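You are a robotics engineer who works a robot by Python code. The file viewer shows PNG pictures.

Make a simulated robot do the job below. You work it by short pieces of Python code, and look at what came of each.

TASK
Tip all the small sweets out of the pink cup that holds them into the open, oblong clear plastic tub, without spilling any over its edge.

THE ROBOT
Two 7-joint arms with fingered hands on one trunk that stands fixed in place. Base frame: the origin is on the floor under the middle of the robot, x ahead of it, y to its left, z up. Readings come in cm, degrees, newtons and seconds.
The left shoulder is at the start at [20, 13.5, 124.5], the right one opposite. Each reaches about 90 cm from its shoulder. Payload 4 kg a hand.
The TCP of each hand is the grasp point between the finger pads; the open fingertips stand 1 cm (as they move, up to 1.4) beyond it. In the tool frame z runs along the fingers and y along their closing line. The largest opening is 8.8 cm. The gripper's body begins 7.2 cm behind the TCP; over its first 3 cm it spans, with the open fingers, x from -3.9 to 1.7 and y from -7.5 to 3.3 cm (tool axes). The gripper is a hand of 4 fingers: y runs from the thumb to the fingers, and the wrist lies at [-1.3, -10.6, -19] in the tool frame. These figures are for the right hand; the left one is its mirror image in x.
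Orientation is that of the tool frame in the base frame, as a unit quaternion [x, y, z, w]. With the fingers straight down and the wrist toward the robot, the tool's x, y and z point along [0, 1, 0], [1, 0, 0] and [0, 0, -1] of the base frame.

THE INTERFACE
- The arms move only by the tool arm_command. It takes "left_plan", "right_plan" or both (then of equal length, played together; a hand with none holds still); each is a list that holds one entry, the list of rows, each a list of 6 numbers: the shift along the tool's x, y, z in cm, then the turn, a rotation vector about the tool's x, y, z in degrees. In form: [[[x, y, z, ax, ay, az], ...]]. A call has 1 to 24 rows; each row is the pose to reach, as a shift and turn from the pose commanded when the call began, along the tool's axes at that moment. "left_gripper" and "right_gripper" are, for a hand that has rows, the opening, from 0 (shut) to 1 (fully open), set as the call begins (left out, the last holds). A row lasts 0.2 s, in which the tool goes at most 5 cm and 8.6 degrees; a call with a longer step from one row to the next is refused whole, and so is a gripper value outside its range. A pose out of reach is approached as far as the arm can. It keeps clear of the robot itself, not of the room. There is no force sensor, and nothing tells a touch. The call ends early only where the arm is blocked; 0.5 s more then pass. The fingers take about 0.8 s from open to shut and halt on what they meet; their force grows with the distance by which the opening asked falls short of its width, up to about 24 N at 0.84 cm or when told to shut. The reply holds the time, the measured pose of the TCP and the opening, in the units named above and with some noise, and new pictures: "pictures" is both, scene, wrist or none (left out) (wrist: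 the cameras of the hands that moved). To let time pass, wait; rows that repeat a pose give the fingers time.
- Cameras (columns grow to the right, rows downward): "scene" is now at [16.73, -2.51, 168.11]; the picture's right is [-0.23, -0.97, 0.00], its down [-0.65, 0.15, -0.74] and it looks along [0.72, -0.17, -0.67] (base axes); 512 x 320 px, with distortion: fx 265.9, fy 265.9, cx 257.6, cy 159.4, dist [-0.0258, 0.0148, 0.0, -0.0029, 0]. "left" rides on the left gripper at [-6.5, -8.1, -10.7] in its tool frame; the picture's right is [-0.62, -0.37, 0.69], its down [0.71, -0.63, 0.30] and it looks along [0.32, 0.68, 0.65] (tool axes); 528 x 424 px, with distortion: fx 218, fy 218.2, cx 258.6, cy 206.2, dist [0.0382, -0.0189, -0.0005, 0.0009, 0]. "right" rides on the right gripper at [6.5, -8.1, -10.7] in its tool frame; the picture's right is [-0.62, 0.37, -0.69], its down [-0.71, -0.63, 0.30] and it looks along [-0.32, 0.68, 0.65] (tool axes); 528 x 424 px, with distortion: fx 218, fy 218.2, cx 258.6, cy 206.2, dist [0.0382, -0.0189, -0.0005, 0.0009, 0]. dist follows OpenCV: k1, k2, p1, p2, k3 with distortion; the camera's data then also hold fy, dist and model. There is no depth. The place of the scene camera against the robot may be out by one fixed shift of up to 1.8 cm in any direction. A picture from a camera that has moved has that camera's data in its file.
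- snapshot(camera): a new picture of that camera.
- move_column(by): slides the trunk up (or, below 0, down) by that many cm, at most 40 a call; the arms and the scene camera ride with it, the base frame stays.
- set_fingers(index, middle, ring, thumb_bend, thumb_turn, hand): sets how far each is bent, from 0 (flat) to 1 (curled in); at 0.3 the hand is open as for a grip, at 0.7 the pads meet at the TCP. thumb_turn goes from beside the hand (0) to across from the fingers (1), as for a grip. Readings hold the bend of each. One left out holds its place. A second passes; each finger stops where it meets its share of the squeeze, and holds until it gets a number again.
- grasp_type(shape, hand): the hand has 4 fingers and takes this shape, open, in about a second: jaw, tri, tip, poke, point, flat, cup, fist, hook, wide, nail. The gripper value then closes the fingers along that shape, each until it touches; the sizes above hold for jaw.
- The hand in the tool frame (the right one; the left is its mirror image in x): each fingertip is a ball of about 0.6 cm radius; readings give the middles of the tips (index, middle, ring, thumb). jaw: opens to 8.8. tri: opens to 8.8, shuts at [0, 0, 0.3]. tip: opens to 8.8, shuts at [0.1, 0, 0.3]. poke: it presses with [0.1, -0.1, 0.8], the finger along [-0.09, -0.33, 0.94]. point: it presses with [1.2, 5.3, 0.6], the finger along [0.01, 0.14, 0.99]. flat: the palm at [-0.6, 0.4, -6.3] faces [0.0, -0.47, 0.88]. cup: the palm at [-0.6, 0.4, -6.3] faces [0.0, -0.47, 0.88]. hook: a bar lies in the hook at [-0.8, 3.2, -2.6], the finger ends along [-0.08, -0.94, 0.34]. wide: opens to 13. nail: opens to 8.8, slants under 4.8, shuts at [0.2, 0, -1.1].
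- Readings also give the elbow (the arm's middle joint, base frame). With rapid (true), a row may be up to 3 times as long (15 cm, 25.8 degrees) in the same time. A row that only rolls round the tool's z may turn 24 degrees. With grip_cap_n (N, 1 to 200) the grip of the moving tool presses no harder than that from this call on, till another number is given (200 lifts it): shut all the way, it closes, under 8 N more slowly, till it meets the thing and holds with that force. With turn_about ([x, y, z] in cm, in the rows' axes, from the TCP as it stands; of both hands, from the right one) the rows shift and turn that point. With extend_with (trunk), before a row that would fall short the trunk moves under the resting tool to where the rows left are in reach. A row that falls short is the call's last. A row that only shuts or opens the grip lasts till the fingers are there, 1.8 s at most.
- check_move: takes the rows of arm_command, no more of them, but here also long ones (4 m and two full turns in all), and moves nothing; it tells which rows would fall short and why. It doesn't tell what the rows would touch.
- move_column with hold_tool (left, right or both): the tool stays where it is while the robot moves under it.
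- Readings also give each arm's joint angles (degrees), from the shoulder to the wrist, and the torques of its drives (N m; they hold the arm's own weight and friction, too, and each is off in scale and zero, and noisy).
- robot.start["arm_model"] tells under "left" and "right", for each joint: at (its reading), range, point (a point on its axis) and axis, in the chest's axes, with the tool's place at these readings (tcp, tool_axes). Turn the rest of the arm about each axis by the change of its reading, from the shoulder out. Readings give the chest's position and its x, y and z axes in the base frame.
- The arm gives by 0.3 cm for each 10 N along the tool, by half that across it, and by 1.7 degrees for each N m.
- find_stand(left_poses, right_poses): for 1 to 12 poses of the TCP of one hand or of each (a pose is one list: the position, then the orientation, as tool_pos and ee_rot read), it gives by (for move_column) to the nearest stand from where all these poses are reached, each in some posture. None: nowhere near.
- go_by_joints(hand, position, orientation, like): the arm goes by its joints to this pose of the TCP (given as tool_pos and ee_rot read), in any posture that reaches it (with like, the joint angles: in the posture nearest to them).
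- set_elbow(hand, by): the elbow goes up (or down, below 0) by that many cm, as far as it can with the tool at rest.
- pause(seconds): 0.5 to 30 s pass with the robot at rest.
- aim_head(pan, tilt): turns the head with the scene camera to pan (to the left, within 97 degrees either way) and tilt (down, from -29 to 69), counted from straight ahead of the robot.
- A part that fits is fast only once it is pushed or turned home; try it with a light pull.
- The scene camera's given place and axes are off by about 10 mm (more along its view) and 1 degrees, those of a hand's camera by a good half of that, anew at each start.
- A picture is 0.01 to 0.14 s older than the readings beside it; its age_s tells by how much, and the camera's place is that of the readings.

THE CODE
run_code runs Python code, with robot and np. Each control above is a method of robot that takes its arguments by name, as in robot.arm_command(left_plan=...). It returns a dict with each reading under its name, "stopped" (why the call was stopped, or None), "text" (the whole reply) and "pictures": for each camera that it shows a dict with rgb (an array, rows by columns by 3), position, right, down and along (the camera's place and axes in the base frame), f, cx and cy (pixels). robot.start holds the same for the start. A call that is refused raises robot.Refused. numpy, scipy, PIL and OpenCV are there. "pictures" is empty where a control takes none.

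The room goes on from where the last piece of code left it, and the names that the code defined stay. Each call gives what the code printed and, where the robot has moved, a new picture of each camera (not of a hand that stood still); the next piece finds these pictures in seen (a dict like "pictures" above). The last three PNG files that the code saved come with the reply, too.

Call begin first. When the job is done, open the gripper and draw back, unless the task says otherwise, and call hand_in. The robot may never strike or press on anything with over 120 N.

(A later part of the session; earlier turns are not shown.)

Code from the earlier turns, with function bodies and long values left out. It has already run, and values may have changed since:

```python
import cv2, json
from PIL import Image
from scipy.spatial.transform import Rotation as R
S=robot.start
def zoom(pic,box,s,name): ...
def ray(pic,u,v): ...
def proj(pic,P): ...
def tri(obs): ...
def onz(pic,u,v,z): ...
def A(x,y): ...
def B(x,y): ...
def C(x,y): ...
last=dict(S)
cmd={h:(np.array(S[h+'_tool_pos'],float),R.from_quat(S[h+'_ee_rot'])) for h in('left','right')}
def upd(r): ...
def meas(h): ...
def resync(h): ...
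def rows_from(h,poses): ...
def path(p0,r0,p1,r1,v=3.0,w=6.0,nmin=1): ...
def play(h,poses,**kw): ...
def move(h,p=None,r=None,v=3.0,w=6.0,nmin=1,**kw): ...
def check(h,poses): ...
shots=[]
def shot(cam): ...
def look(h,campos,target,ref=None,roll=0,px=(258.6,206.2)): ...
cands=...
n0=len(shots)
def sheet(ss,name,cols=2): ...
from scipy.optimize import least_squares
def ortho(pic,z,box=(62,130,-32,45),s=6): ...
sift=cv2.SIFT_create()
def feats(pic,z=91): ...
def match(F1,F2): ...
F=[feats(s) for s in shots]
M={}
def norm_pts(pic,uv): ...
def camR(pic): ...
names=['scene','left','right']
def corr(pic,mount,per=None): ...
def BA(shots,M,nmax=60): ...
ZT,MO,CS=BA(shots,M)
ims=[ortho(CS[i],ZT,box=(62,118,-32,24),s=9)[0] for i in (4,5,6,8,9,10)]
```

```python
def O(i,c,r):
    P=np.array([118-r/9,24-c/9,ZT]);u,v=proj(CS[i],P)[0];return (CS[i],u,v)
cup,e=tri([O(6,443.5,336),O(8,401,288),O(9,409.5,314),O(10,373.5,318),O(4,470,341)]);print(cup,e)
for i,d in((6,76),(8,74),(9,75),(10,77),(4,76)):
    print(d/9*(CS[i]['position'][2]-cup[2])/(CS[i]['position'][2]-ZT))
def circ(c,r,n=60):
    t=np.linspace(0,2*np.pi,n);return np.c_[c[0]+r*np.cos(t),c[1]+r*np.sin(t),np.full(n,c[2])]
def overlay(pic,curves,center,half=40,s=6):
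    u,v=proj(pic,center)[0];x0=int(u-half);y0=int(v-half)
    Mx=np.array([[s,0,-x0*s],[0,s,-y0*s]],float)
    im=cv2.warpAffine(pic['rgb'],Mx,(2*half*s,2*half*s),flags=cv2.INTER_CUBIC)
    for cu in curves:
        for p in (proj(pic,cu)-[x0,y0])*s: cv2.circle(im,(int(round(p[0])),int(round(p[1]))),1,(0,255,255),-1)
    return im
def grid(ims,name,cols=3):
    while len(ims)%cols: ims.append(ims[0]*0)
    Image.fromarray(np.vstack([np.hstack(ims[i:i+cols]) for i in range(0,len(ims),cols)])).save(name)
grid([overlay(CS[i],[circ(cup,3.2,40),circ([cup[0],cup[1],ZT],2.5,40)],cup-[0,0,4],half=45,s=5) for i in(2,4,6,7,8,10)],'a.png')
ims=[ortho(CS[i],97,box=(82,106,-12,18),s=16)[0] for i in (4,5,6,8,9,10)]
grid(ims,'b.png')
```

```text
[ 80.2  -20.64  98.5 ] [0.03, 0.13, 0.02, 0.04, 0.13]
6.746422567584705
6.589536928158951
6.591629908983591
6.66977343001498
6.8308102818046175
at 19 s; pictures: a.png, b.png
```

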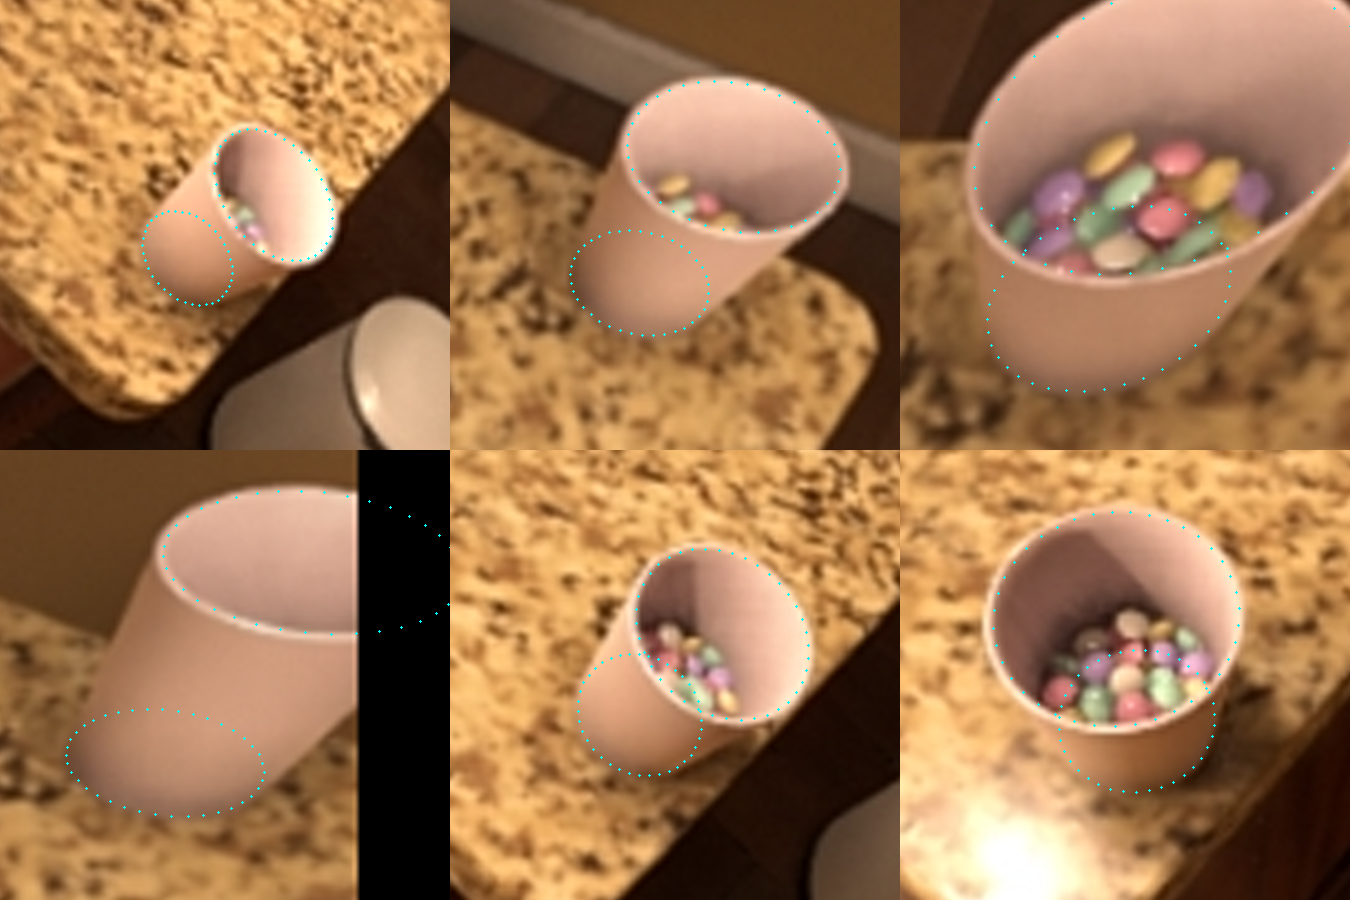

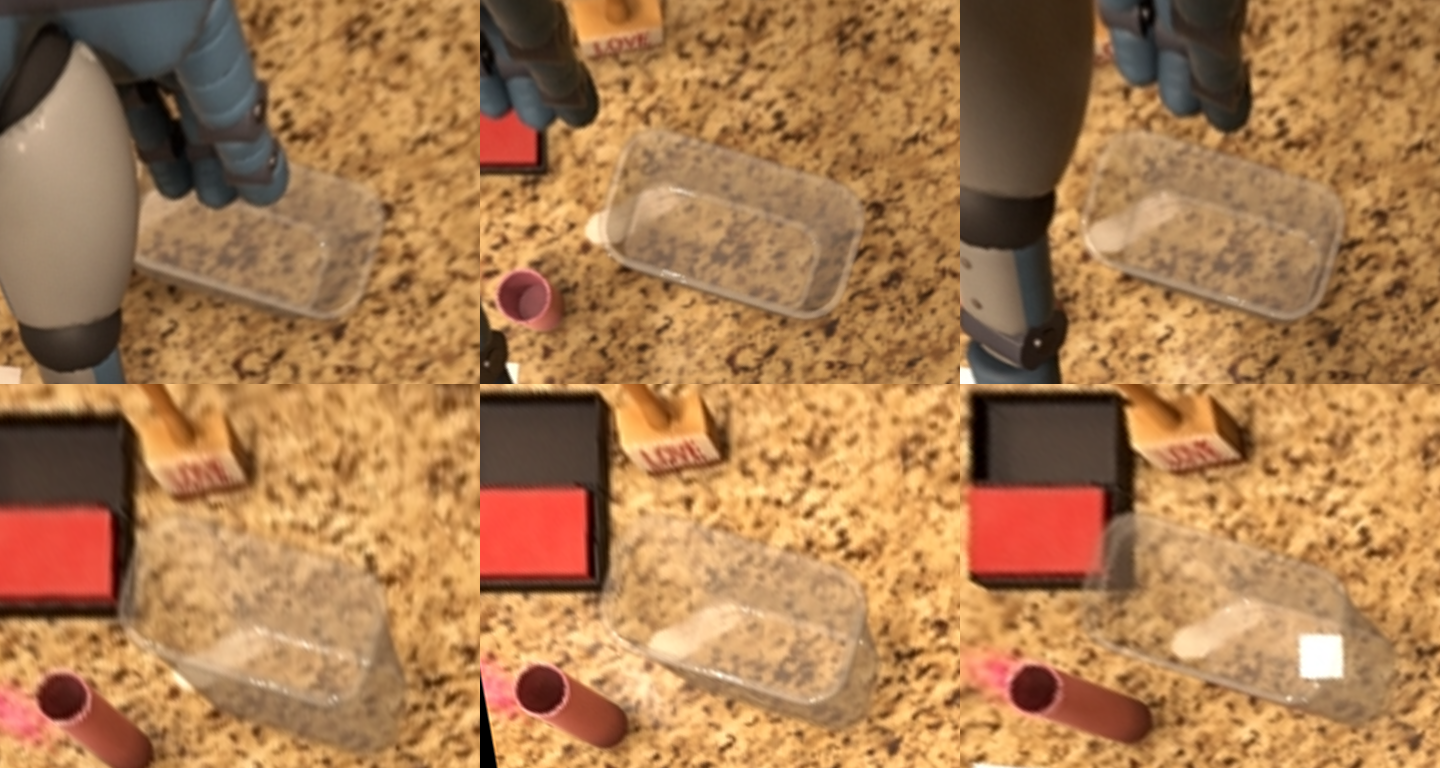

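```python
UP=np.array([0,0,1.]);TUB=np.array([91.97,2.1,96.95]);al=np.radians(73.3)
PD=np.array([np.cos(al),np.sin(al),0]);KD=np.cross(UP,PD)
def rrect(c,a,b,r,n=8):
    pts=[]
    for k,(sa,sb) in enumerate([(1,1),(-1,1),(-1,-1),(1,-1)]):
        for t in np.linspace(k*np.pi/2,(k+1)*np.pi/2,n): pts.append((sa*(a-r)+r*np.cos(t),sb*(b-r)+r*np.sin(t)))
    pts=np.array(pts+[pts[0]]);d=np.r_[0,np.cumsum(np.linalg.norm(np.diff(pts,axis=0),axis=1))];t=np.linspace(0,d[-1],90)
    return c+np.outer(np.interp(t,d,pts[:,0]),PD)+np.outer(np.interp(t,d,pts[:,1]),KD)
RIM=rrect(TUB,7.95,4.4,2.2)
grid([overlay(CS[i],[RIM],TUB-[0,0,2],half=75,s=3) for i in(4,5,6,8,9,10)],'a.png')
def Rside(psi):
    s,c=np.sin(np.radians(psi)),np.cos(np.radians(psi))
    return R.from_matrix(np.array([[0,0,1],[s,-c,0],[c,s,0]]).T)
RG=Rside(43.3);G=np.array([80.2,-20.64,95.4]);ZD=RG.apply([0,0,1])
lipT=RG.inv().apply(cup+3.35*PD-G);print('lip in tool',lipT)
def pour_pose(th,s,h):
    r=R.from_rotvec(KD*np.radians(th))*RG
    return TUB+PD*s+UP*h-r.apply(lipT),r
seq=[(np.array([66,-34,110.]),RG),(G-12*ZD,RG),(G,RG),(G+[0,0,9],RG),pour_pose(0,-4,10),pour_pose(30,-3,8),pour_pose(60,-2,4.5),pour_pose(90,-2,1.2),pour_pose(110,-2,.8),pour_pose(135,-2,.8)]
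for p,r in seq: print(p.round(1),(p+r.apply([-1.3,-10.6,-19])).round(1))
print(check('right',seq))
```

```text
lip in tool [ 3.1       -1.675      2.9011851]
[ 66. -34. 110.] [ 44.9 -39.3 108.7]
[ 71.5 -28.9  95.4] [ 50.4 -34.2  94.1]
[ 80.2 -20.6  95.4] [ 59.1 -26.   94.1]
[ 80.2 -20.6 104.4] [ 59.1 -26.  103.1]
[ 89.9  -4.9 103.8] [ 68.8 -10.3 102.6]
[ 89.8  -5.  103.9] [ 69.   -9.5 108.4]
[ 90.1  -4.  102.8] [ 70.3  -5.  111.8]
[ 90.5  -2.8 101.5] [ 72.2   1.3 112.7]
[ 90.9  -1.5 102. ] [ 73.7   6.3 112.9]
[ 91.4   0.4 102.3] [ 75.6  12.4 111.1]
every row is in reach
right fingertips at the last pose, as now bent (base frame): [[96.1, 1.1, 103.8], [96.0, 0.0, 104.8], [95.6, -0.7, 106.0], [86.8, -0.1, 100.7]]
at 19 s; pictures: scene, a.png
```

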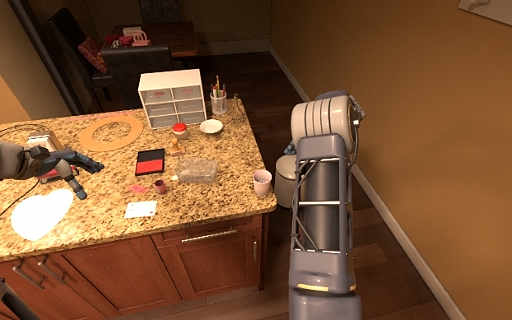

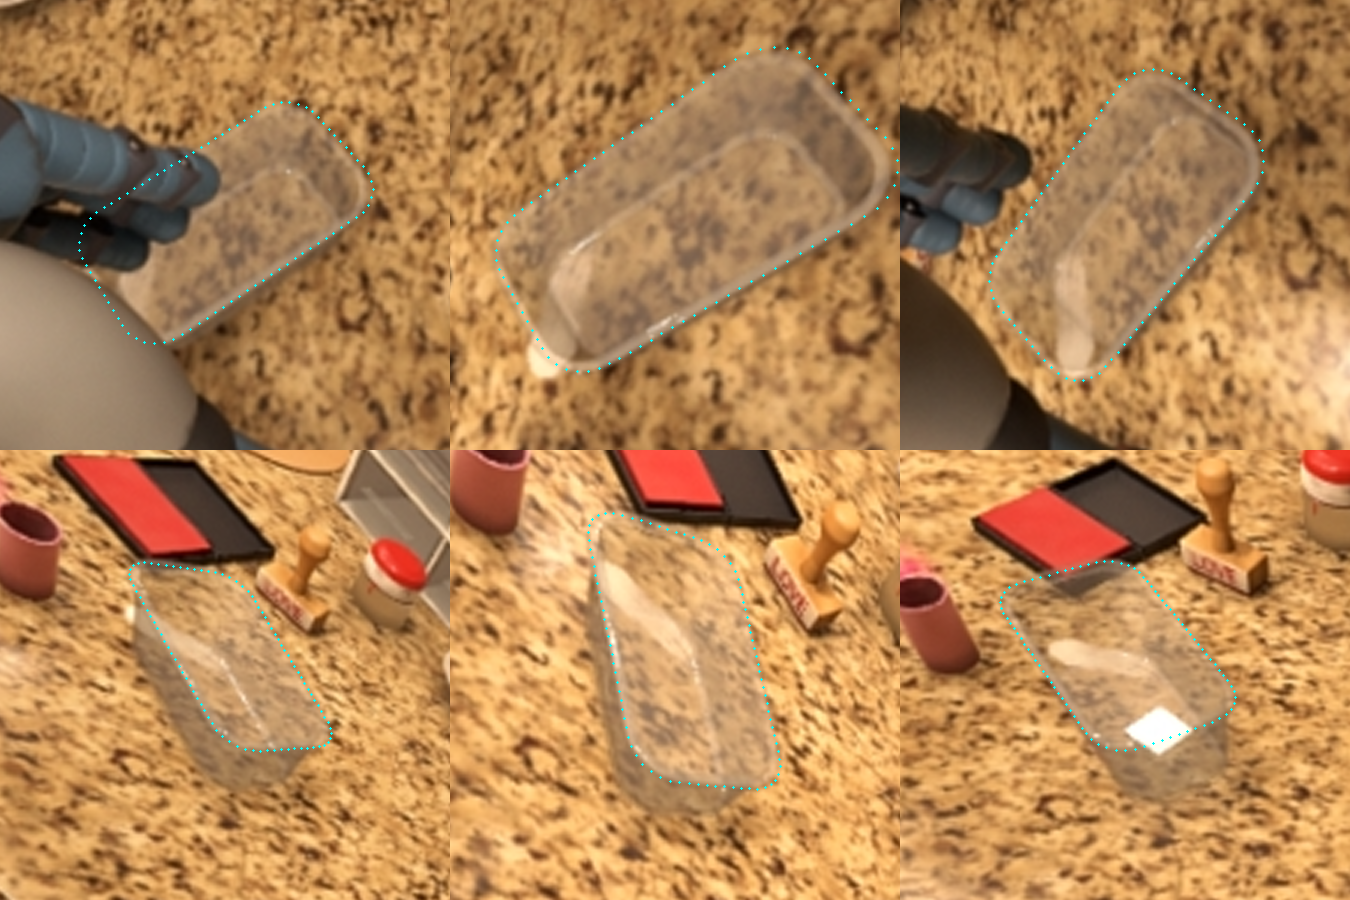

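```python
def cal(p): return corr(p,MO[names.index(p['cam'])])
pL,rL=look('left',[78,28,122],[89,-4,98],roll=-10,px=(350,170));print(pL,check('left',[(pL,rL)]))
move('left',pL,rL)
move('right',[68,-32,114],RG);print(last['right_joint angles'],last['right_elbow'])
for th,s,h in[(0,-4,10),(30,-3,8),(60,-2,4.5),(75,-2,2.5),(90,-2,1.2),(110,-2,.8),(130,-2,.8)]:
    p,r=pour_pose(th,s,h+5);t0=last['time'];move('right',p,r,w=5)
    pm,rm=meas('right')
    print(th,round(last['time']-t0,1),(pm-p).round(2),round(np.degrees((rm.inv()*r).magnitude()),2),last['right_joint angles'],last['right_elbow'],last['chest position'])
```

```text
[ 83.62699505  22.52403412 109.32322106] every row is in reach
left fingertips at the last pose, as now bent (base frame): [[87.8, 20.1, 109.3], [88.2, 21.0, 108.3], [88.6, 22.1, 107.5], [78.8, 24.3, 109.7]]
[37.4, 50.4, -4.8, 126.3, 133.6, 90.6, -85.1] [43.69, -32.23, 144.68]
0 2.9 [-0.08 -0.03  0.28] 0.17 [24.9, 75.1, 40.6, 95.2, 164.1, 64.9, -123.7] [53.55, -26.26, 131.54] [20.25, 0.05, 124.7]
deviation right 0.25 17.9 time: 28.3
left_tool_pos: [83.51, 22.43, 109.37]
left_ee_rot: [0.762, 0.523, -0.332, 0.187]
left_gripper_width: 8.75
left_shape: jaw
left_bend: [0.3, 0.3, 0.3, 0.3, 0.97]
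left_fingertips: [[-0.53, 4.87, 0.2], [0.82, 5.03, 0.32], [2.34, 5.0, 0.03], [0.0, -5.04, 0.09]]
left_joint angles: [27.9, 69.3, 11.7, 48.4, 45.0, 70.8, -47.9]
left_joint torques: [-0.19, -23.62, 1.73, -5.65, 0.56, 0.25, -0.1]
left_elbow: [51.49, 29.07, 133.81]
right_tool_pos: [89.74, -5.08, 109.17]
right_ee_rot: [0.696, 0.321, 0.611, -0.198]
right_gripper_width: 8.76
right_shape: jaw
right_bend: [0.3, 0.3, 0.3, 0.3, 0.97]
ri
Traceback (most recent call last):
  File "code11", line 7, in <module>
    p,r=pour_pose(th,s,h+5);t0=last['time'];move('right',p,r,w=5)
                                            ~~~~^^^^^^^^^^^^^^^^^
  File "code3", line 33, in move
    return play(h,path(p0,r0,p0 if p is None else p,r0 if r is None else r,v,w,nmin),**kw)
  File "code3", line 29, in play
    print('deviation',h,round(e,2),round(ea,2),r['text'][:600]); raise RuntimeError('dev')
                                                                 ^^^^^^^^^^^^^^^^^^^^^^^^^
RuntimeError: dev
at 28 s; pictures: scene, right, left
```

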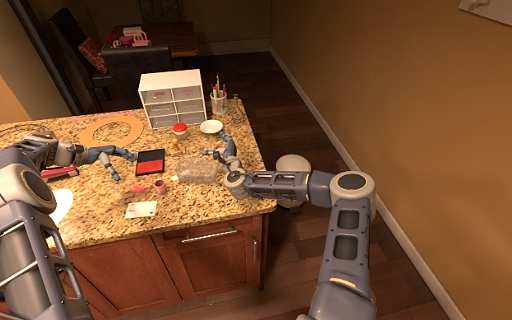

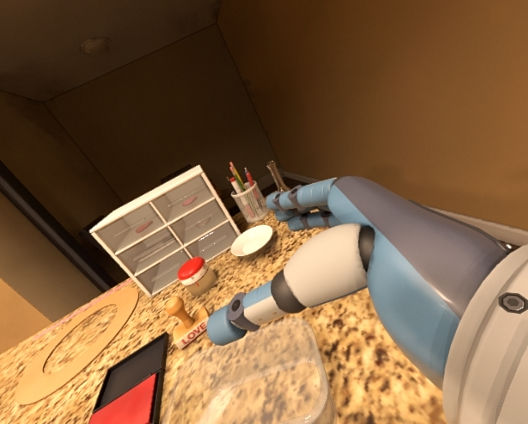

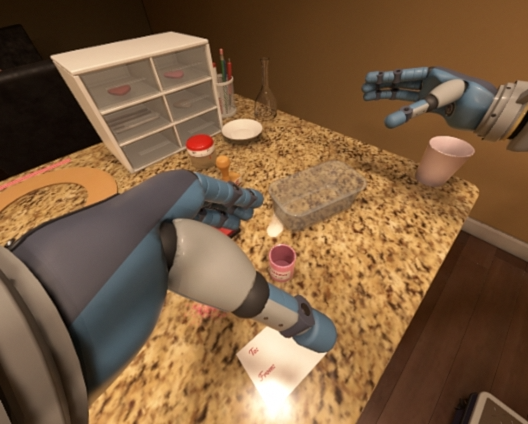

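```python
print(last['text'][500:])
resync('right')
AM=S['arm_model']
def fk(h,q,chest=None):
    m=AM[h];chest=np.array(last['chest position']) if chest is None else chest
    Rm=np.eye(3);t=np.zeros(3);pts=[];axs=[]
    for i in range(7):
        a=np.array(m['axis'][i]);a=a/np.linalg.norm(a);p=np.array(m['point'][i])
        pts.append(Rm@p+t+chest);axs.append(Rm@a)
        Ri=R.from_rotvec(a*np.radians(q[i]-m['at'][i])).as_matrix()
        t=t+Rm@(p-Ri@p);Rm=Rm@Ri
    return Rm@np.array(m['tcp'])+t+chest,R.from_matrix(Rm@np.array(m['tool_axes']).T),np.array(pts),np.array(axs)
p,r,pts,_=fk('right',last['right_joint angles']);print(p,r.as_quat(),pts)
def ik(h,p,r,q0,chest=None,w=0.002,qref=None):
    lo,hi=np.array(AM[h]['range']).T;qref=np.array(q0 if qref is None else qref)
    def f(q):
        a,b,_,_=fk(h,q,chest);return np.r_[a-p,(b*r.inv()).as_rotvec(degrees=True)*.5,w*(q-qref)]
    s=least_squares(f,np.clip(q0,lo+1e-3,hi-1e-3),bounds=(lo,hi));return s.x,np.linalg.norm(s.fun[:6])
rng=np.random.default_rng(1);lo,hi=np.array(AM['right']['range']).T
for name,(p,r) in [('grasp',(G,RG)),('p0',pour_pose(0,-4,10)),('p90',pour_pose(90,-2,1.2)),('p130',pour_pose(130,-2,.8))]:
    print(name);out=[]
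    for k in range(30):
        q,e=ik('right',p,r,rng.uniform(lo,hi),w=1e-4)
        if e<.1 and q[1]>0: out.append((q.round(0).tolist(),fk('right',q)[2][3].round(0).tolist()))
    for o in sorted(out,key=lambda o:o[0][2]):print('  ',o)
```

```text
0.611, -0.198]
right_gripper_width: 8.76
right_shape: jaw
right_bend: [0.3, 0.3, 0.3, 0.3, 0.97]
right_fingertips: [[0.47, 4.91, 0.19], [-0.9, 5.06, 0.34], [-2.32, 4.94, 0.08], [-0.02, -5.01, 0.09]]
right_joint angles: [40.8, 95.0, 71.3, 96.9, 163.6, 52.9, -172.0]
right_joint torques: [0.3, -13.79, 6.51, 1.15, -0.41, 0.36, -0.1]
right_elbow: [49.62, -34.04, 120.23]
right hand out of reach, approached as far as the arm can: row 3 (row 3: joint 5, 7 at its end (1 is at the shoulder); short by 0.1 cm and 3.0 degrees)
right joints allow a turn about the tool's z of: [0.0, -200.0]
trunk travel left (down, up): [-70.0, 7.0]
chest position: [20.14, -0.07, 124.63]
chest axes: [[1.0, -0.0001, -0.0019], [0.0001, 1.0, -0.0001], [0.0019, 0.0001, 1.0]]
head pan, tilt: [-13.4, 41.8]
[ 89.59888972  -5.15053831 109.3380505 ] [ 0.69511906  0.32154327  0.61182356 -0.19771532] [[ 20.02       -13.56       109.68      ]
 [ 20.00082199 -13.5577465  124.6800009 ]
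 [ 28.15303278 -20.59802302 123.74599567]
 [ 49.39929858 -34.29495937 120.3942313 ]
 [ 57.58027322 -28.09629435 116.80485727]
 [ 68.51628244 -10.52328586 110.1490872 ]
 [ 75.45884479  -9.80159359 109.67496876]]
grasp
   ([-35.0, 118.0, -65.0, 96.0, -144.0, 80.0, -19.0], [47.0, 1.0, 106.0])
   ([-35.0, 118.0, -65.0, 96.0, 36.0, -80.0, 161.0], [47.0, 1.0, 106.0])
   ([-33.0, 115.0, -62.0, 96.0, 33.0, -82.0, 158.0], [48.0, 1.0, 108.0])
   ([-22.0, 100.0, -47.0, 96.0, 18.0, -91.0, 139.0], [54.0, -3.0, 116.0])
   ([-21.0, 99.0, -45.0, 96.0, -164.0, 92.0, -43.0], [54.0, -4.0, 117.0])
   ([-19.0, 97.0, -43.0, 96.0, 14.0, -92.0, 135.0], [54.0, -4.0, 118.0])
   ([-11.0, 91.0, -33.0, 96.0, 4.0, -94.0, 124.0], [56.0, -9.0, 121.0])
   ([1.0, 85.0, -20.0, 96.0, -8.0, -93.0, 109.0], [56.0, -15.0, 124.0])
   ([9.0, 83.0, -10.0, 96.0, 164.0, 92.0, -80.0], [56.0, -20.0, 126.0])
   ([9.0, 83.0, -10.0, 96.0, 164.0, 92.0, -80.0], [56.0, -20.0, 126.0])
   ([18.0, 82.0, 1.0, 96.0, -25.0, -88.0, 90.0], [54.0, -25.0, 126.0])
   ([31.0, 84.0, 16.0, 96.0, -35.0, -81.0, 77.0], [51.0, -32.0, 125.0])
   ([36.0, 86.0, 22.0, 96.0, -39.0, -77.0, 72.0], [50.0, -34.0, 124.0])
   ([40.0, 87.0, 26.0, 96.0, 138.0, 74.0, -111.0], [49.0, -36.0, 123.0])
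   ([50.0, 94.0, 38.0, 96.0, -49.0, -65.0, 59.0], [45.0, -40.0, 119.0])
   ([51.0, 95.0, 39.0, 96.0, -49.0, -64.0, 58.0], [44.0, -40.0, 119.0])
   ([62.0, 105.0, 53.0, 96.0, -56.0, -51.0, 46.0], [39.0, -42.0, 113.0])
   ([70.0, 118.0, 65.0, 96.0, 120.0, 36.0, -147.0], [34.0, -42.0, 106.0])
   ([70.0, 118.0, 65.0, 96.0, -60.0, -36.0, 33.0], [34.0, -42.0, 106.0])
p0
   ([-50.0, 118.0, -84.0, 89.0, -147.0, 48.0, -7.0], [43.0, 8.0, 107.0])
   ([-42.0, 95.0, -59.0, 89.0, -155.0, 62.0, -36.0], [49.0, 8.0, 120.0])
   ([-43.0, 96.0, -59.0, 89.0, -155.0, 62.0, -36.0], [48.0, 8.0, 119.0])
   ([-41.0, 93.0, -56.0, 89.0, -157.0, 63.0, -39.0], [49.0, 8.0, 121.0])
   ([-41.0, 93.0, -55.0, 89.0, -157.0, 63.0, -40.0], [49.0, 8.0, 121.0])
   ([-32.0, 83.0, -41.0, 89.0, -163.0, 68.0, -54.0], [52.0, 4.0, 126.0])
   ([-32.0, 83.0, -40.0, 89.0, -164.0, 68.0, -55.0], [52.0, 3.0, 126.0])
   ([-32.0, 83.0, -40.0, 89.0, -164.0, 68.0, -55.0], [52.0, 3.0, 126.0])
   ([-24.0, 77.0, -27.0, 89.0, 10.0, -71.0, 114.0], [54.0, -1.0, 129.0])
   ([-15.0, 74.0, -15.0, 89.0, 5.0, -72.0, 103.0], [55.0, -5.0, 131.0])
   ([-14.0, 74.0, -15.0, 89.0, 4.0, -72.0, 103.0], [55.0, -6.0, 131.0])
   ([-12.0, 74.0, -11.0, 89.0, 3.0, -72.0, 100.0], [55.0, -7.0, 131.0])
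   ([17.0, 78.0, 30.0, 89.0, -16.0, -68.0, 66.0], [55.0, -23.0, 129.0])
   ([17.0, 78.0, 30.0, 89.0, 164.0, 68.0, -114.0], [55.0, -23.0, 129.0])
   ([17.0, 78.0, 30.0, 89.0, 164.0, 68.0, -114.0], [55.0, -23.0, 129.0])
   ([17.0, 78.0, 30.0, 89.0, 164.0, 68.0, -114.0], [55.0, -23.0, 129.0])
   ([24.0, 83.0, 40.0, 89.0, -21.0, -65.0, 56.0], [54.0, -26.0, 126.0])
   ([25.0, 83.0, 41.0, 89.0, -21.0, -65.0, 56.0], [54.0, -26.0, 126.0])
   ([41.0, 109.0, 74.0, 89.0, -33.0, -49.0, 20.0], [48.0, -33.0, 112.0])
   ([41.0, 110.0, 75.0, 89.0, 147.0, 49.0, -161.0], [48.0, -33.0, 112.0])
   ([43.0, 118.0, 84.0, 89.0, -34.0, -44.0, 8.0], [46.0, -32.0, 107.0])
p90
   ([-54.0, 118.0, -105.0, 84.0, 130.0, 34.0, -10.0], [42.0, 11.0, 109.0])
   ([-55.0, 97.0, -78.0, 84.0, -37.0, -16.0, 128.0], [43.0, 14.0, 120.0])
   ([-54.0, 91.0, -71.0, 84.0, -23.0, -13.0, 107.0], [44.0, 13.0, 123.0])
   ([-53.0, 90.0, -70.0, 84.0, -19.0, -13.0, 101.0], [44.0, 13.0, 123.0])
   ([-52.0, 87.0, -66.0, 84.0, -6.0, -12.0, 85.0], [45.0, 13.0, 125.0])
   ([-51.0, 86.0, -64.0, 84.0, 0.0, -12.0, 76.0], [45.0, 13.0, 126.0])
   ([-51.0, 85.0, -62.0, 84.0, 5.0, -12.0, 70.0], [45.0, 12.0, 126.0])
   ([-51.0, 85.0, -62.0, 84.0, 5.0, -12.0, 70.0], [45.0, 12.0, 126.0])
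   ([-49.0, 82.0, -59.0, 84.0, -164.0, 13.0, -124.0], [46.0, 12.0, 128.0])
   ([-42.0, 73.0, -43.0, 84.0, -137.0, 19.0, -166.0], [48.0, 8.0, 132.0])
   ([-40.0, 71.0, -39.0, 84.0, -134.0, 21.0, -172.0], [48.0, 7.0, 133.0])
   ([-35.0, 68.0, -30.0, 84.0, 49.0, -26.0, -3.0], [49.0, 5.0, 135.0])
   ([-29.0, 66.0, -21.0, 84.0, 50.0, -31.0, -11.0], [51.0, 2.0, 136.0])
   ([-22.0, 64.0, -9.0, 84.0, 50.0, -37.0, -20.0], [52.0, -1.0, 137.0])
   ([-18.0, 64.0, -3.0, 84.0, 49.0, -40.0, -24.0], [52.0, -3.0, 137.0])
   ([-2.0, 66.0, 23.0, 84.0, 43.0, -52.0, -40.0], [54.0, -11.0, 136.0])
p130
   ([-51.0, 118.0, -117.0, 63.0, 79.0, 39.0, 9.0], [43.0, 10.0, 109.0])
   ([-51.0, 117.0, -116.0, 63.0, 77.0, 38.0, 9.0], [43.0, 10.0, 110.0])
   ([-54.0, 100.0, -82.0, 63.0, 24.0, 22.0, 34.0], [44.0, 13.0, 118.0])
   ([-53.0, 96.0, -76.0, 63.0, 9.0, 21.0, 44.0], [44.0, 13.0, 120.0])
   ([-45.0, 81.0, -45.0, 63.0, 122.0, -30.0, -95.0], [47.0, 10.0, 128.0])
   ([-44.0, 81.0, -43.0, 63.0, -61.0, 31.0, 87.0], [48.0, 10.0, 128.0])
   ([-39.0, 77.0, -30.0, 63.0, 103.0, -38.0, -89.0], [49.0, 7.0, 130.0])
   ([-37.0, 76.0, -26.0, 63.0, 100.0, -40.0, -88.0], [50.0, 7.0, 130.0])
   ([-37.0, 75.0, -25.0, 63.0, 98.0, -41.0, -88.0], [50.0, 6.0, 131.0])
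   ([-32.0, 74.0, -16.0, 63.0, 90.0, -46.0, -87.0], [51.0, 5.0, 131.0])
   ([-17.0, 74.0, 15.0, 63.0, 67.0, -62.0, -91.0], [54.0, -2.0, 131.0])
   ([-15.0, 74.0, 19.0, 63.0, 65.0, -64.0, -92.0], [54.0, -3.0, 131.0])
   ([1.0, 86.0, 57.0, 63.0, -145.0, 81.0, 73.0], [56.0, -11.0, 125.0])
   ([3.0, 90.0, 65.0, 63.0, 28.0, -83.0, -111.0], [56.0, -12.0, 123.0])
   ([3.0, 91.0, 67.0, 63.0, 26.0, -84.0, -113.0], [56.0, -12.0, 122.0])
   ([5.0, 97.0, 78.0, 63.0, -164.0, 86.0, 61.0], [56.0, -13.0, 119.0])
   ([5.0, 97.0, 78.0, 63.0, -164.0, 86.0, 61.0], [56.0, -13.0, 119.0])
at 28 s; pictures: none, as the robot has not moved
```

```python
print('wall',onz(CS[0],400,243,0),onz(CS[0],330,138,0),onz(CS[0],272,56,0))
p,r=pour_pose(0,-4,15)
move('right',p+[-3,-4,5],RG)
move('right',[66,-28,122],RG);print(last['right_joint angles'],last['right_elbow'])
q,e=ik('right',np.array([66,-28,122.]),RG,[20,40,0,125,-40,-80,90]);print(q.round(1),e)
q0=np.array(last['right_joint angles'])
for t in np.linspace(0,1,9):
    a,b,pts,_=fk('right',q0+(q-q0)*t);print(a.round(0),pts[5].round(0),pts[3].round(0))
```

```text
wall [  86.1  -124.24    0.  ] [ 206.11 -124.88    0.  ] [ 419.29 -122.05    0.  ]
[94.3, 69.4, 68.3, 136.7, 141.6, 42.4, -133.8] [21.01, -48.14, 136.85]
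[ 33.1  36.8  -6.2 136.8 -44.3 -87.8  97.2] 0.0001841016787051277
[ 66. -28. 122.] [ 45. -33. 121.] [ 21. -48. 137.]
[ 62. -19. 114.] [ 45. -32. 118.] [ 25. -47. 139.]
[ 56. -16. 105.] [ 46. -31. 117.] [ 29. -45. 141.]
[ 51. -20.  98.] [ 45. -31. 116.] [ 33. -43. 143.]
[ 50. -28.  94.] [ 45. -31. 115.] [ 35. -40. 144.]
[ 54. -36.  96.] [ 45. -31. 116.] [ 38. -37. 146.]
[ 60. -39. 103.] [ 45. -32. 117.] [ 39. -34. 148.]
[ 66. -36. 113.] [ 45. -33. 118.] [ 40. -31. 150.]
[ 66. -28. 122.] [ 45. -33. 121.] [ 40. -27. 152.]
at 32 s; pictures: scene, right
```

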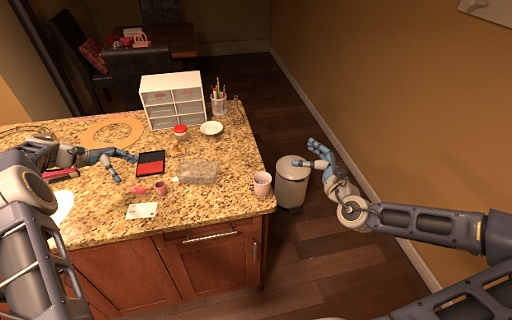

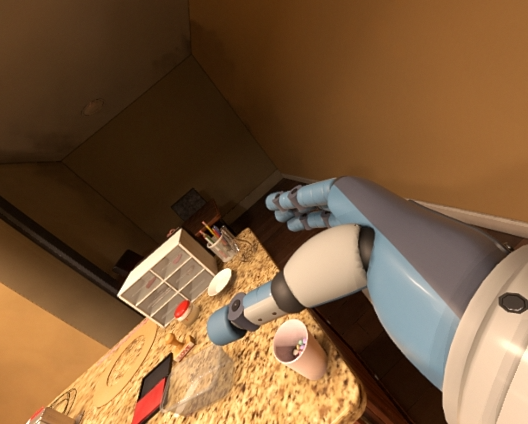

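```python
move('right',[64,-36,124],RG)
q,e=ik('right',np.array([64,-36,124.]),RG,[60,45,25,130,-45,-70,75]);print(q.round(1),e,last['right_joint angles'])
try:
    r=upd(robot.go_by_joints(hand='right',position=[64,-36,124],orientation=RG.as_quat().tolist(),like=q.tolist()));print(r['text']);resync('right')
except robot.Refused as ex: print('refused',ex)
```

```text
[ 70.2  37.9  23.1 128.9 -60.9 -70.2  96.2] 0.0004998742399383504 [106.8, 74.6, 76.0, 129.2, 128.5, 24.1, -122.7]
time: 40.0
left_tool_pos: [83.54, 22.46, 109.51]
left_ee_rot: [0.762, 0.523, -0.333, 0.187]
left_gripper_width: 8.75
left_shape: jaw
left_bend: [0.3, 0.3, 0.3, 0.3, 0.97]
left_fingertips: [[-0.53, 4.87, 0.2], [0.82, 5.03, 0.32], [2.34, 5.0, 0.03], [0.0, -5.04, 0.09]]
left_joint angles: [27.9, 69.9, 11.7, 48.1, 44.9, 70.6, -48.2]
left_joint torques: [-0.19, -23.54, 1.79, -5.74, 0.58, 0.25, -0.08]
left_elbow: [51.4, 29.1, 134.56]
right_tool_pos: [64.08, -36.05, 124.11]
right_ee_rot: [0.658, 0.26, 0.657, -0.261]
right_gripper_width: 8.76
right_shape: jaw
right_bend: [0.3, 0.3, 0.3, 0.3, 0.97]
right_fingertips: [[0.47, 4.91, 0.19], [-0.9, 5.06, 0.34], [-2.32, 4.94, 0.08], [-0.02, -5.01, 0.09]]
right_joint angles: [71.3, 37.6, 24.2, 129.3, -61.0, -69.6, 96.3]
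right_joint torques: [-0.01, -10.25, 1.54, -2.56, 0.06, -1.12, -0.1]
right_elbow: [29.52, -36.39, 151.89]
trunk travel left (down, up): [-70.7, 6.3]
chest position: [20.16, 0.06, 125.25]
chest axes: [[1.0, 0.0, -0.0016], [0.0, 1.0, 0.0001], [0.0016, -0.0001, 1.0]]
head pan, tilt: [-13.4, 41.8]
at 40 s; pictures: scene, right
```

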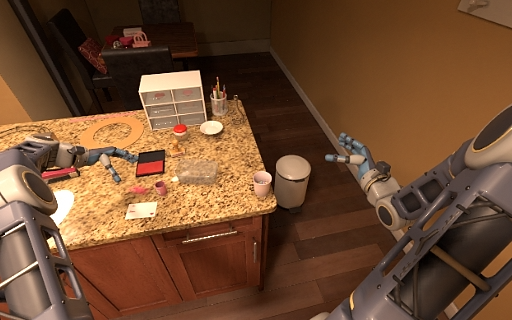

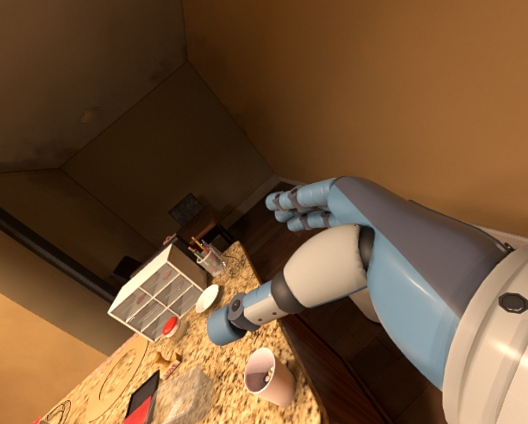

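```python
move('right',[80.2,-20.6,112],RG);print(last['right_joint angles'],last['right_elbow'])
for th,s,h in[(0,-4,10),(30,-3,8),(60,-2,4.5),(75,-2,2.5),(90,-2,1.2),(110,-2,.8),(130,-2,.8)]:
    p,r=pour_pose(th,s,h+5);t0=last['time'];move('right',p,r,w=5)
    pm,rm=meas('right')
    print(th,round(last['time']-t0,1),(pm-p).round(2),round(np.degrees((rm.inv()*r).magnitude()),2),last['right_joint angles'],last['right_elbow'],last['chest position'])
```

```text
[42.1, 62.5, 29.7, 114.6, -31.9, -70.5, 71.5] [46.05, -34.72, 138.78]
0 2.3 [-0.17  0.01 -0.06] 0.18 [21.3, 73.5, 35.4, 94.8, -14.6, -66.3, 61.3] [53.93, -24.35, 132.77] [20.25, 0.12, 125.17]
30 1.7 [-0.11  0.07 -0.02] 0.13 [14.1, 61.7, 25.8, 98.1, -0.2, -55.2, 39.2] [52.65, -19.93, 139.27] [20.25, 0.12, 125.17]
60 1.9 [-0.08  0.16  0.04] 0.38 [-1.2, 55.8, 12.0, 95.1, 21.7, -44.5, 10.6] [51.89, -11.97, 142.5] [20.25, 0.13, 125.17]
75 1.2 [-0.02  0.08 -0.02] 0.36 [-9.9, 56.0, 3.9, 91.7, 34.6, -40.9, -5.8] [51.68, -7.98, 142.44] [20.25, 0.14, 125.17]
90 1.0 [ 0.09  0.08 -0.08] 0.26 [-18.8, 57.6, -4.5, 86.8, 50.7, -37.6, -26.2] [50.63, -3.47, 141.36] [20.25, 0.14, 125.17]
110 1.2 [-0.13  0.07 -0.01] 0.21 [-26.8, 61.1, -10.9, 78.6, 73.4, -39.0, -59.2] [49.77, 0.86, 139.52] [20.25, 0.15, 125.17]
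130 1.4 [-0.11 -0.03 -0.08] 0.34 [-29.8, 67.2, -10.6, 66.9, 86.5, -48.5, -89.4] [50.37, 3.1, 135.96] [20.25, 0.16, 125.17]
at 53 s; pictures: scene, right
```

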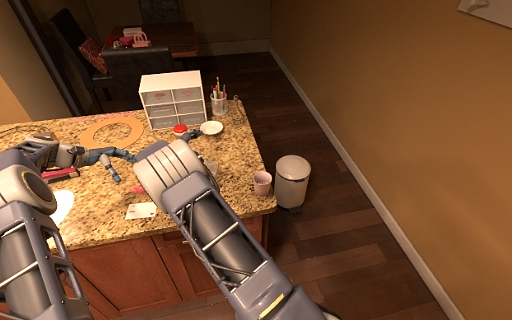

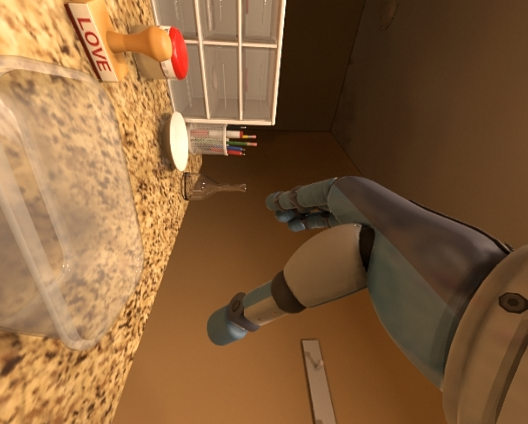

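```python
s=shot('left');zoom(s,(200,0,528,300),3,'a.png')
for th,s_,h in[(110,-2,.8),(90,-2,1.2),(60,-2,4.5),(30,-3,8),(0,-4,10)]:
    p,r=pour_pose(th,s_,h+5);move('right',p,r,w=7)
move('right',[80.2,-20.6,112],RG)
move('right',G-11*ZD+[0,0,15]);move('right',G-11*ZD+[0,0,4],v=2.5);move('right',G-11*ZD,v=1.5)
robot.pause(seconds=.5)
print(last['right_tool_pos'],G-11*ZD,last['right_joint angles'],last['right_elbow'])
def cupcurves(c=cup,base=None): return [circ(c,3.35,40),circ([c[0],c[1],ZT],2.5,40)]
s1=shot('right');s2=shot('left')
grid([overlay(cal(s1),cupcurves(),cup-[0,0,4],half=110,s=3),overlay(cal(s2),cupcurves(),cup-[0,0,4],half=66,s=5)],'b.png',2)
```

```text
[72.11, -28.12, 95.28] [ 72.19449967 -28.18400188  95.4       ] [48.4, 84.7, 16.0, 103.2, -51.0, -82.2, 74.3] [44.89, -39.79, 124.81]
at 66 s; pictures: scene, right, a.png, b.png
```

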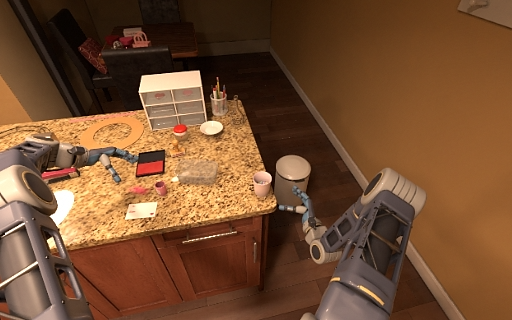

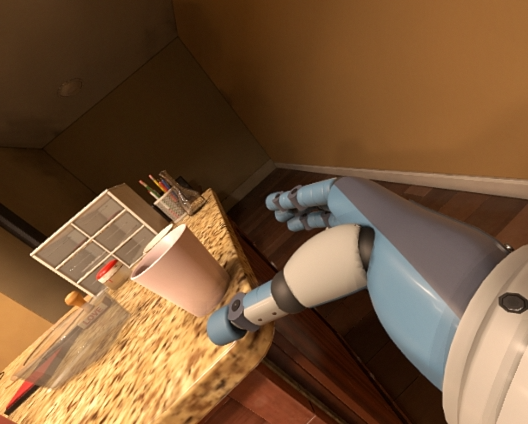

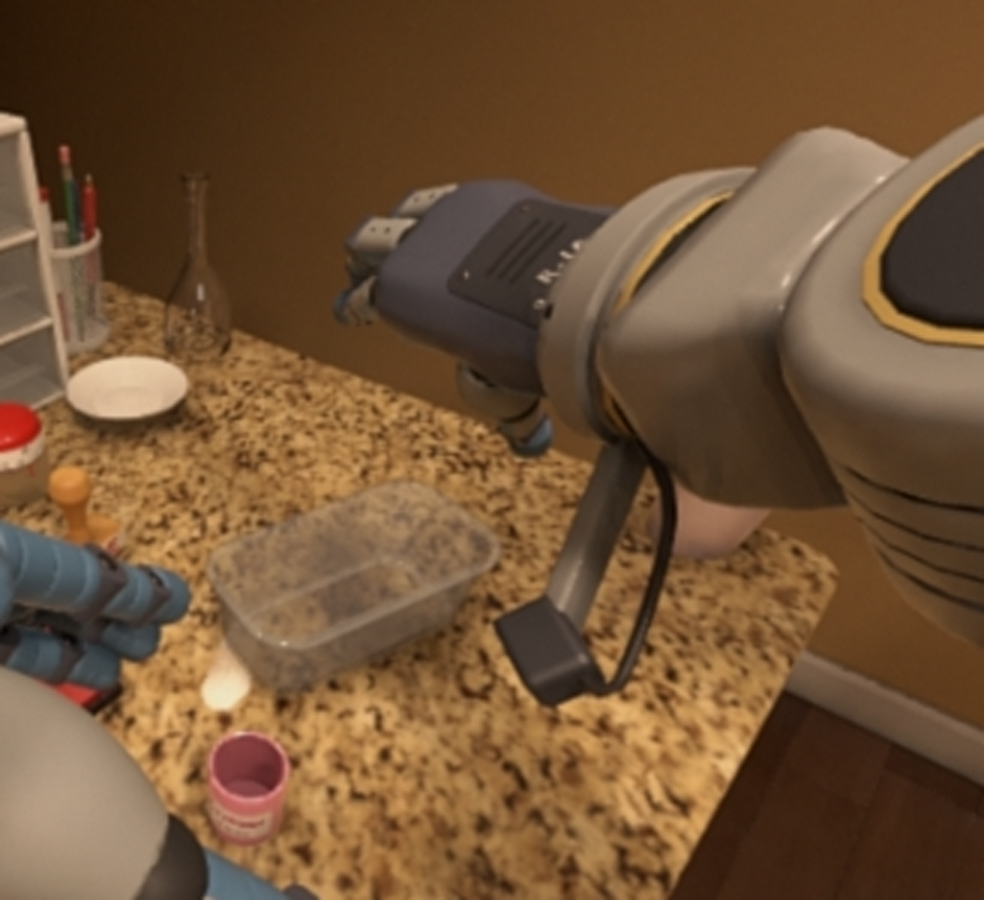

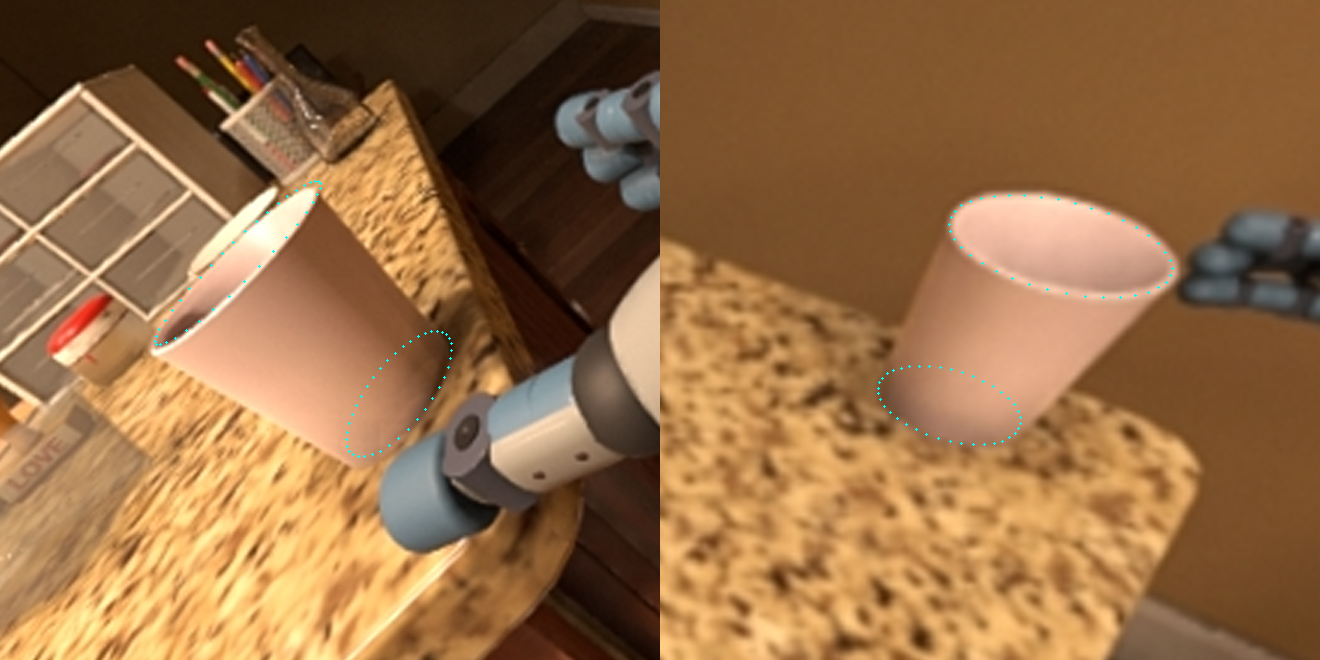

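```python
G=np.array([80.15,-20.6,95.55])
move('right',G-4.5*ZD,v=1.5);print(last['right_tool_pos'])
s0=shot('right')
move('right',G,v=0.8);robot.pause(seconds=.5)
s1=shot('right');s2=shot('left')
print(last['right_tool_pos'],last['right_ee_rot'],last['right_joint angles'],last['right_elbow'])
grid([overlay(cal(s0),cupcurves(),cup-[0,0,4],half=110,s=3),overlay(cal(s1),cupcurves(),cup-[0,0,4],half=110,s=3),overlay(cal(s2),cupcurves(),cup-[0,0,4],half=66,s=5)],'b.png',3)
```

```text
[76.85, -23.56, 95.51]
[80.24, -20.65, 95.54] [0.656, 0.26, 0.658, -0.262] [38.7, 87.2, 23.9, 95.7, -40.7, -75.8, 70.6] [49.05, -34.7, 123.84]
at 70 s; pictures: scene, right, b.png
```

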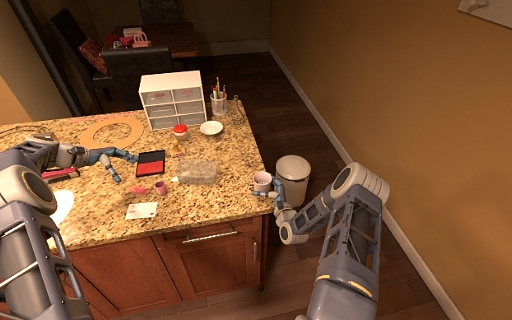

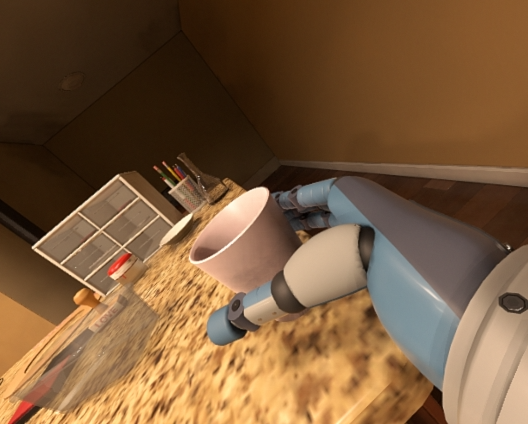

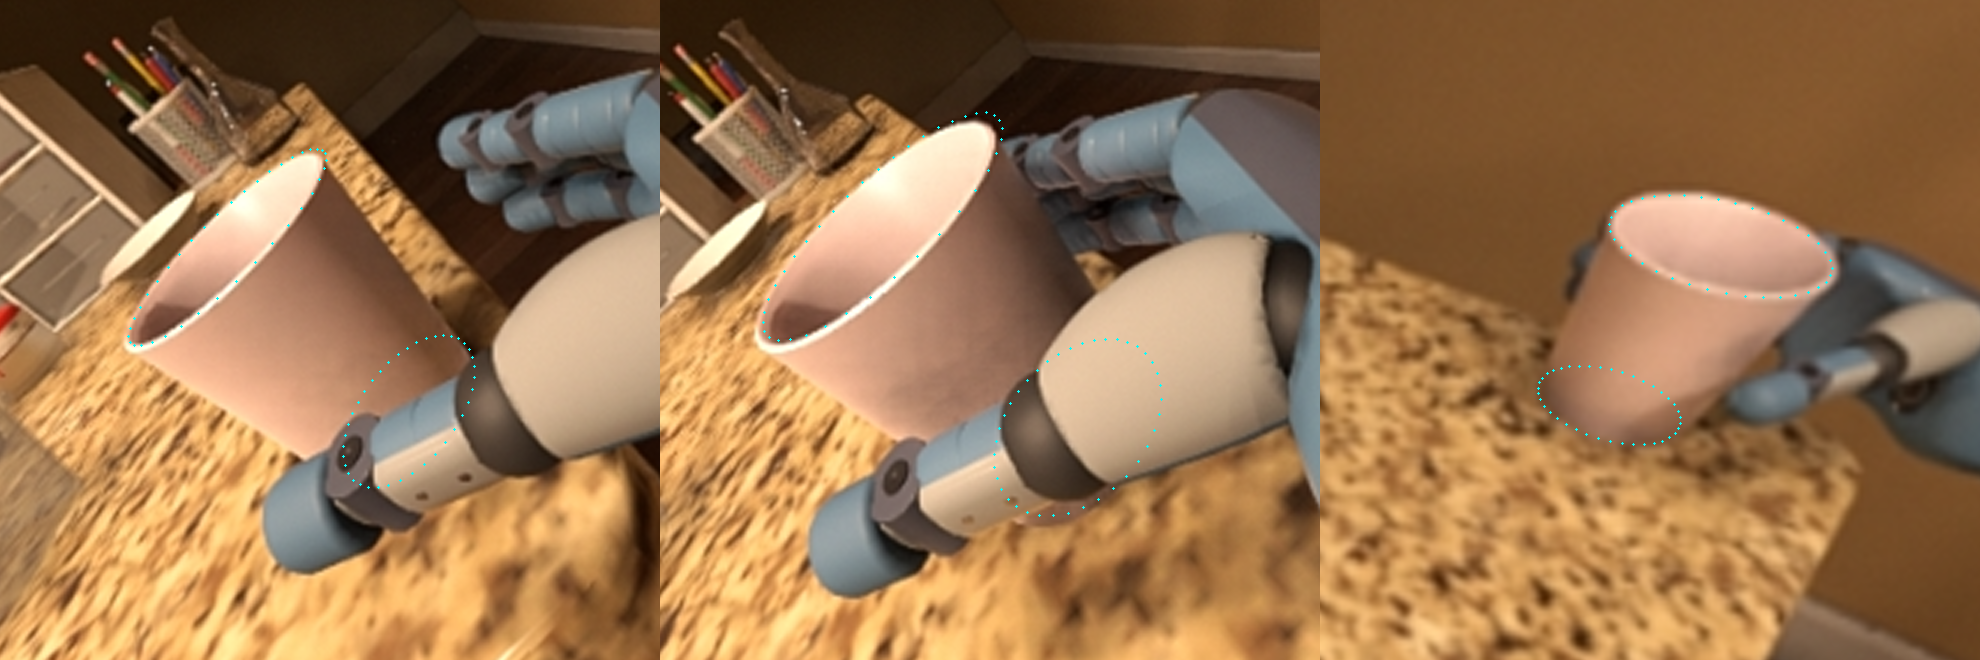

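```python
r=play('right',[cmd['right']]*8,right_gripper=0,grip_cap_n=7)
r=upd(robot.pause(seconds=1))
for k in('right_tool_pos','right_ee_rot','right_gripper_width','right_bend','right_fingertips'):print(k,last[k])
s1=shot('right');s2=shot('left');s3=shot('scene')
grid([overlay(cal(s1),cupcurves(),cup-[0,0,4],half=110,s=3),overlay(cal(s2),cupcurves(),cup-[0,0,4],half=66,s=5),overlay(cal(s3),cupcurves(),cup-[0,0,4],half=33,s=10)],'b.png',3)
```

```text
right_tool_pos [80.22, -20.6, 95.53]
right_ee_rot [0.657, 0.261, 0.658, -0.262]
right_gripper_width 5.58
right_bend [0.44, 0.45, 0.46, 0.45, 0.99]
right_fingertips [[0.52, 3.52, 0.28], [-0.77, 3.4, 0.28], [-2.3, 3.34, 0.07], [-0.01, -3.5, 0.33]]
at 73 s; pictures: scene, right, b.png
```

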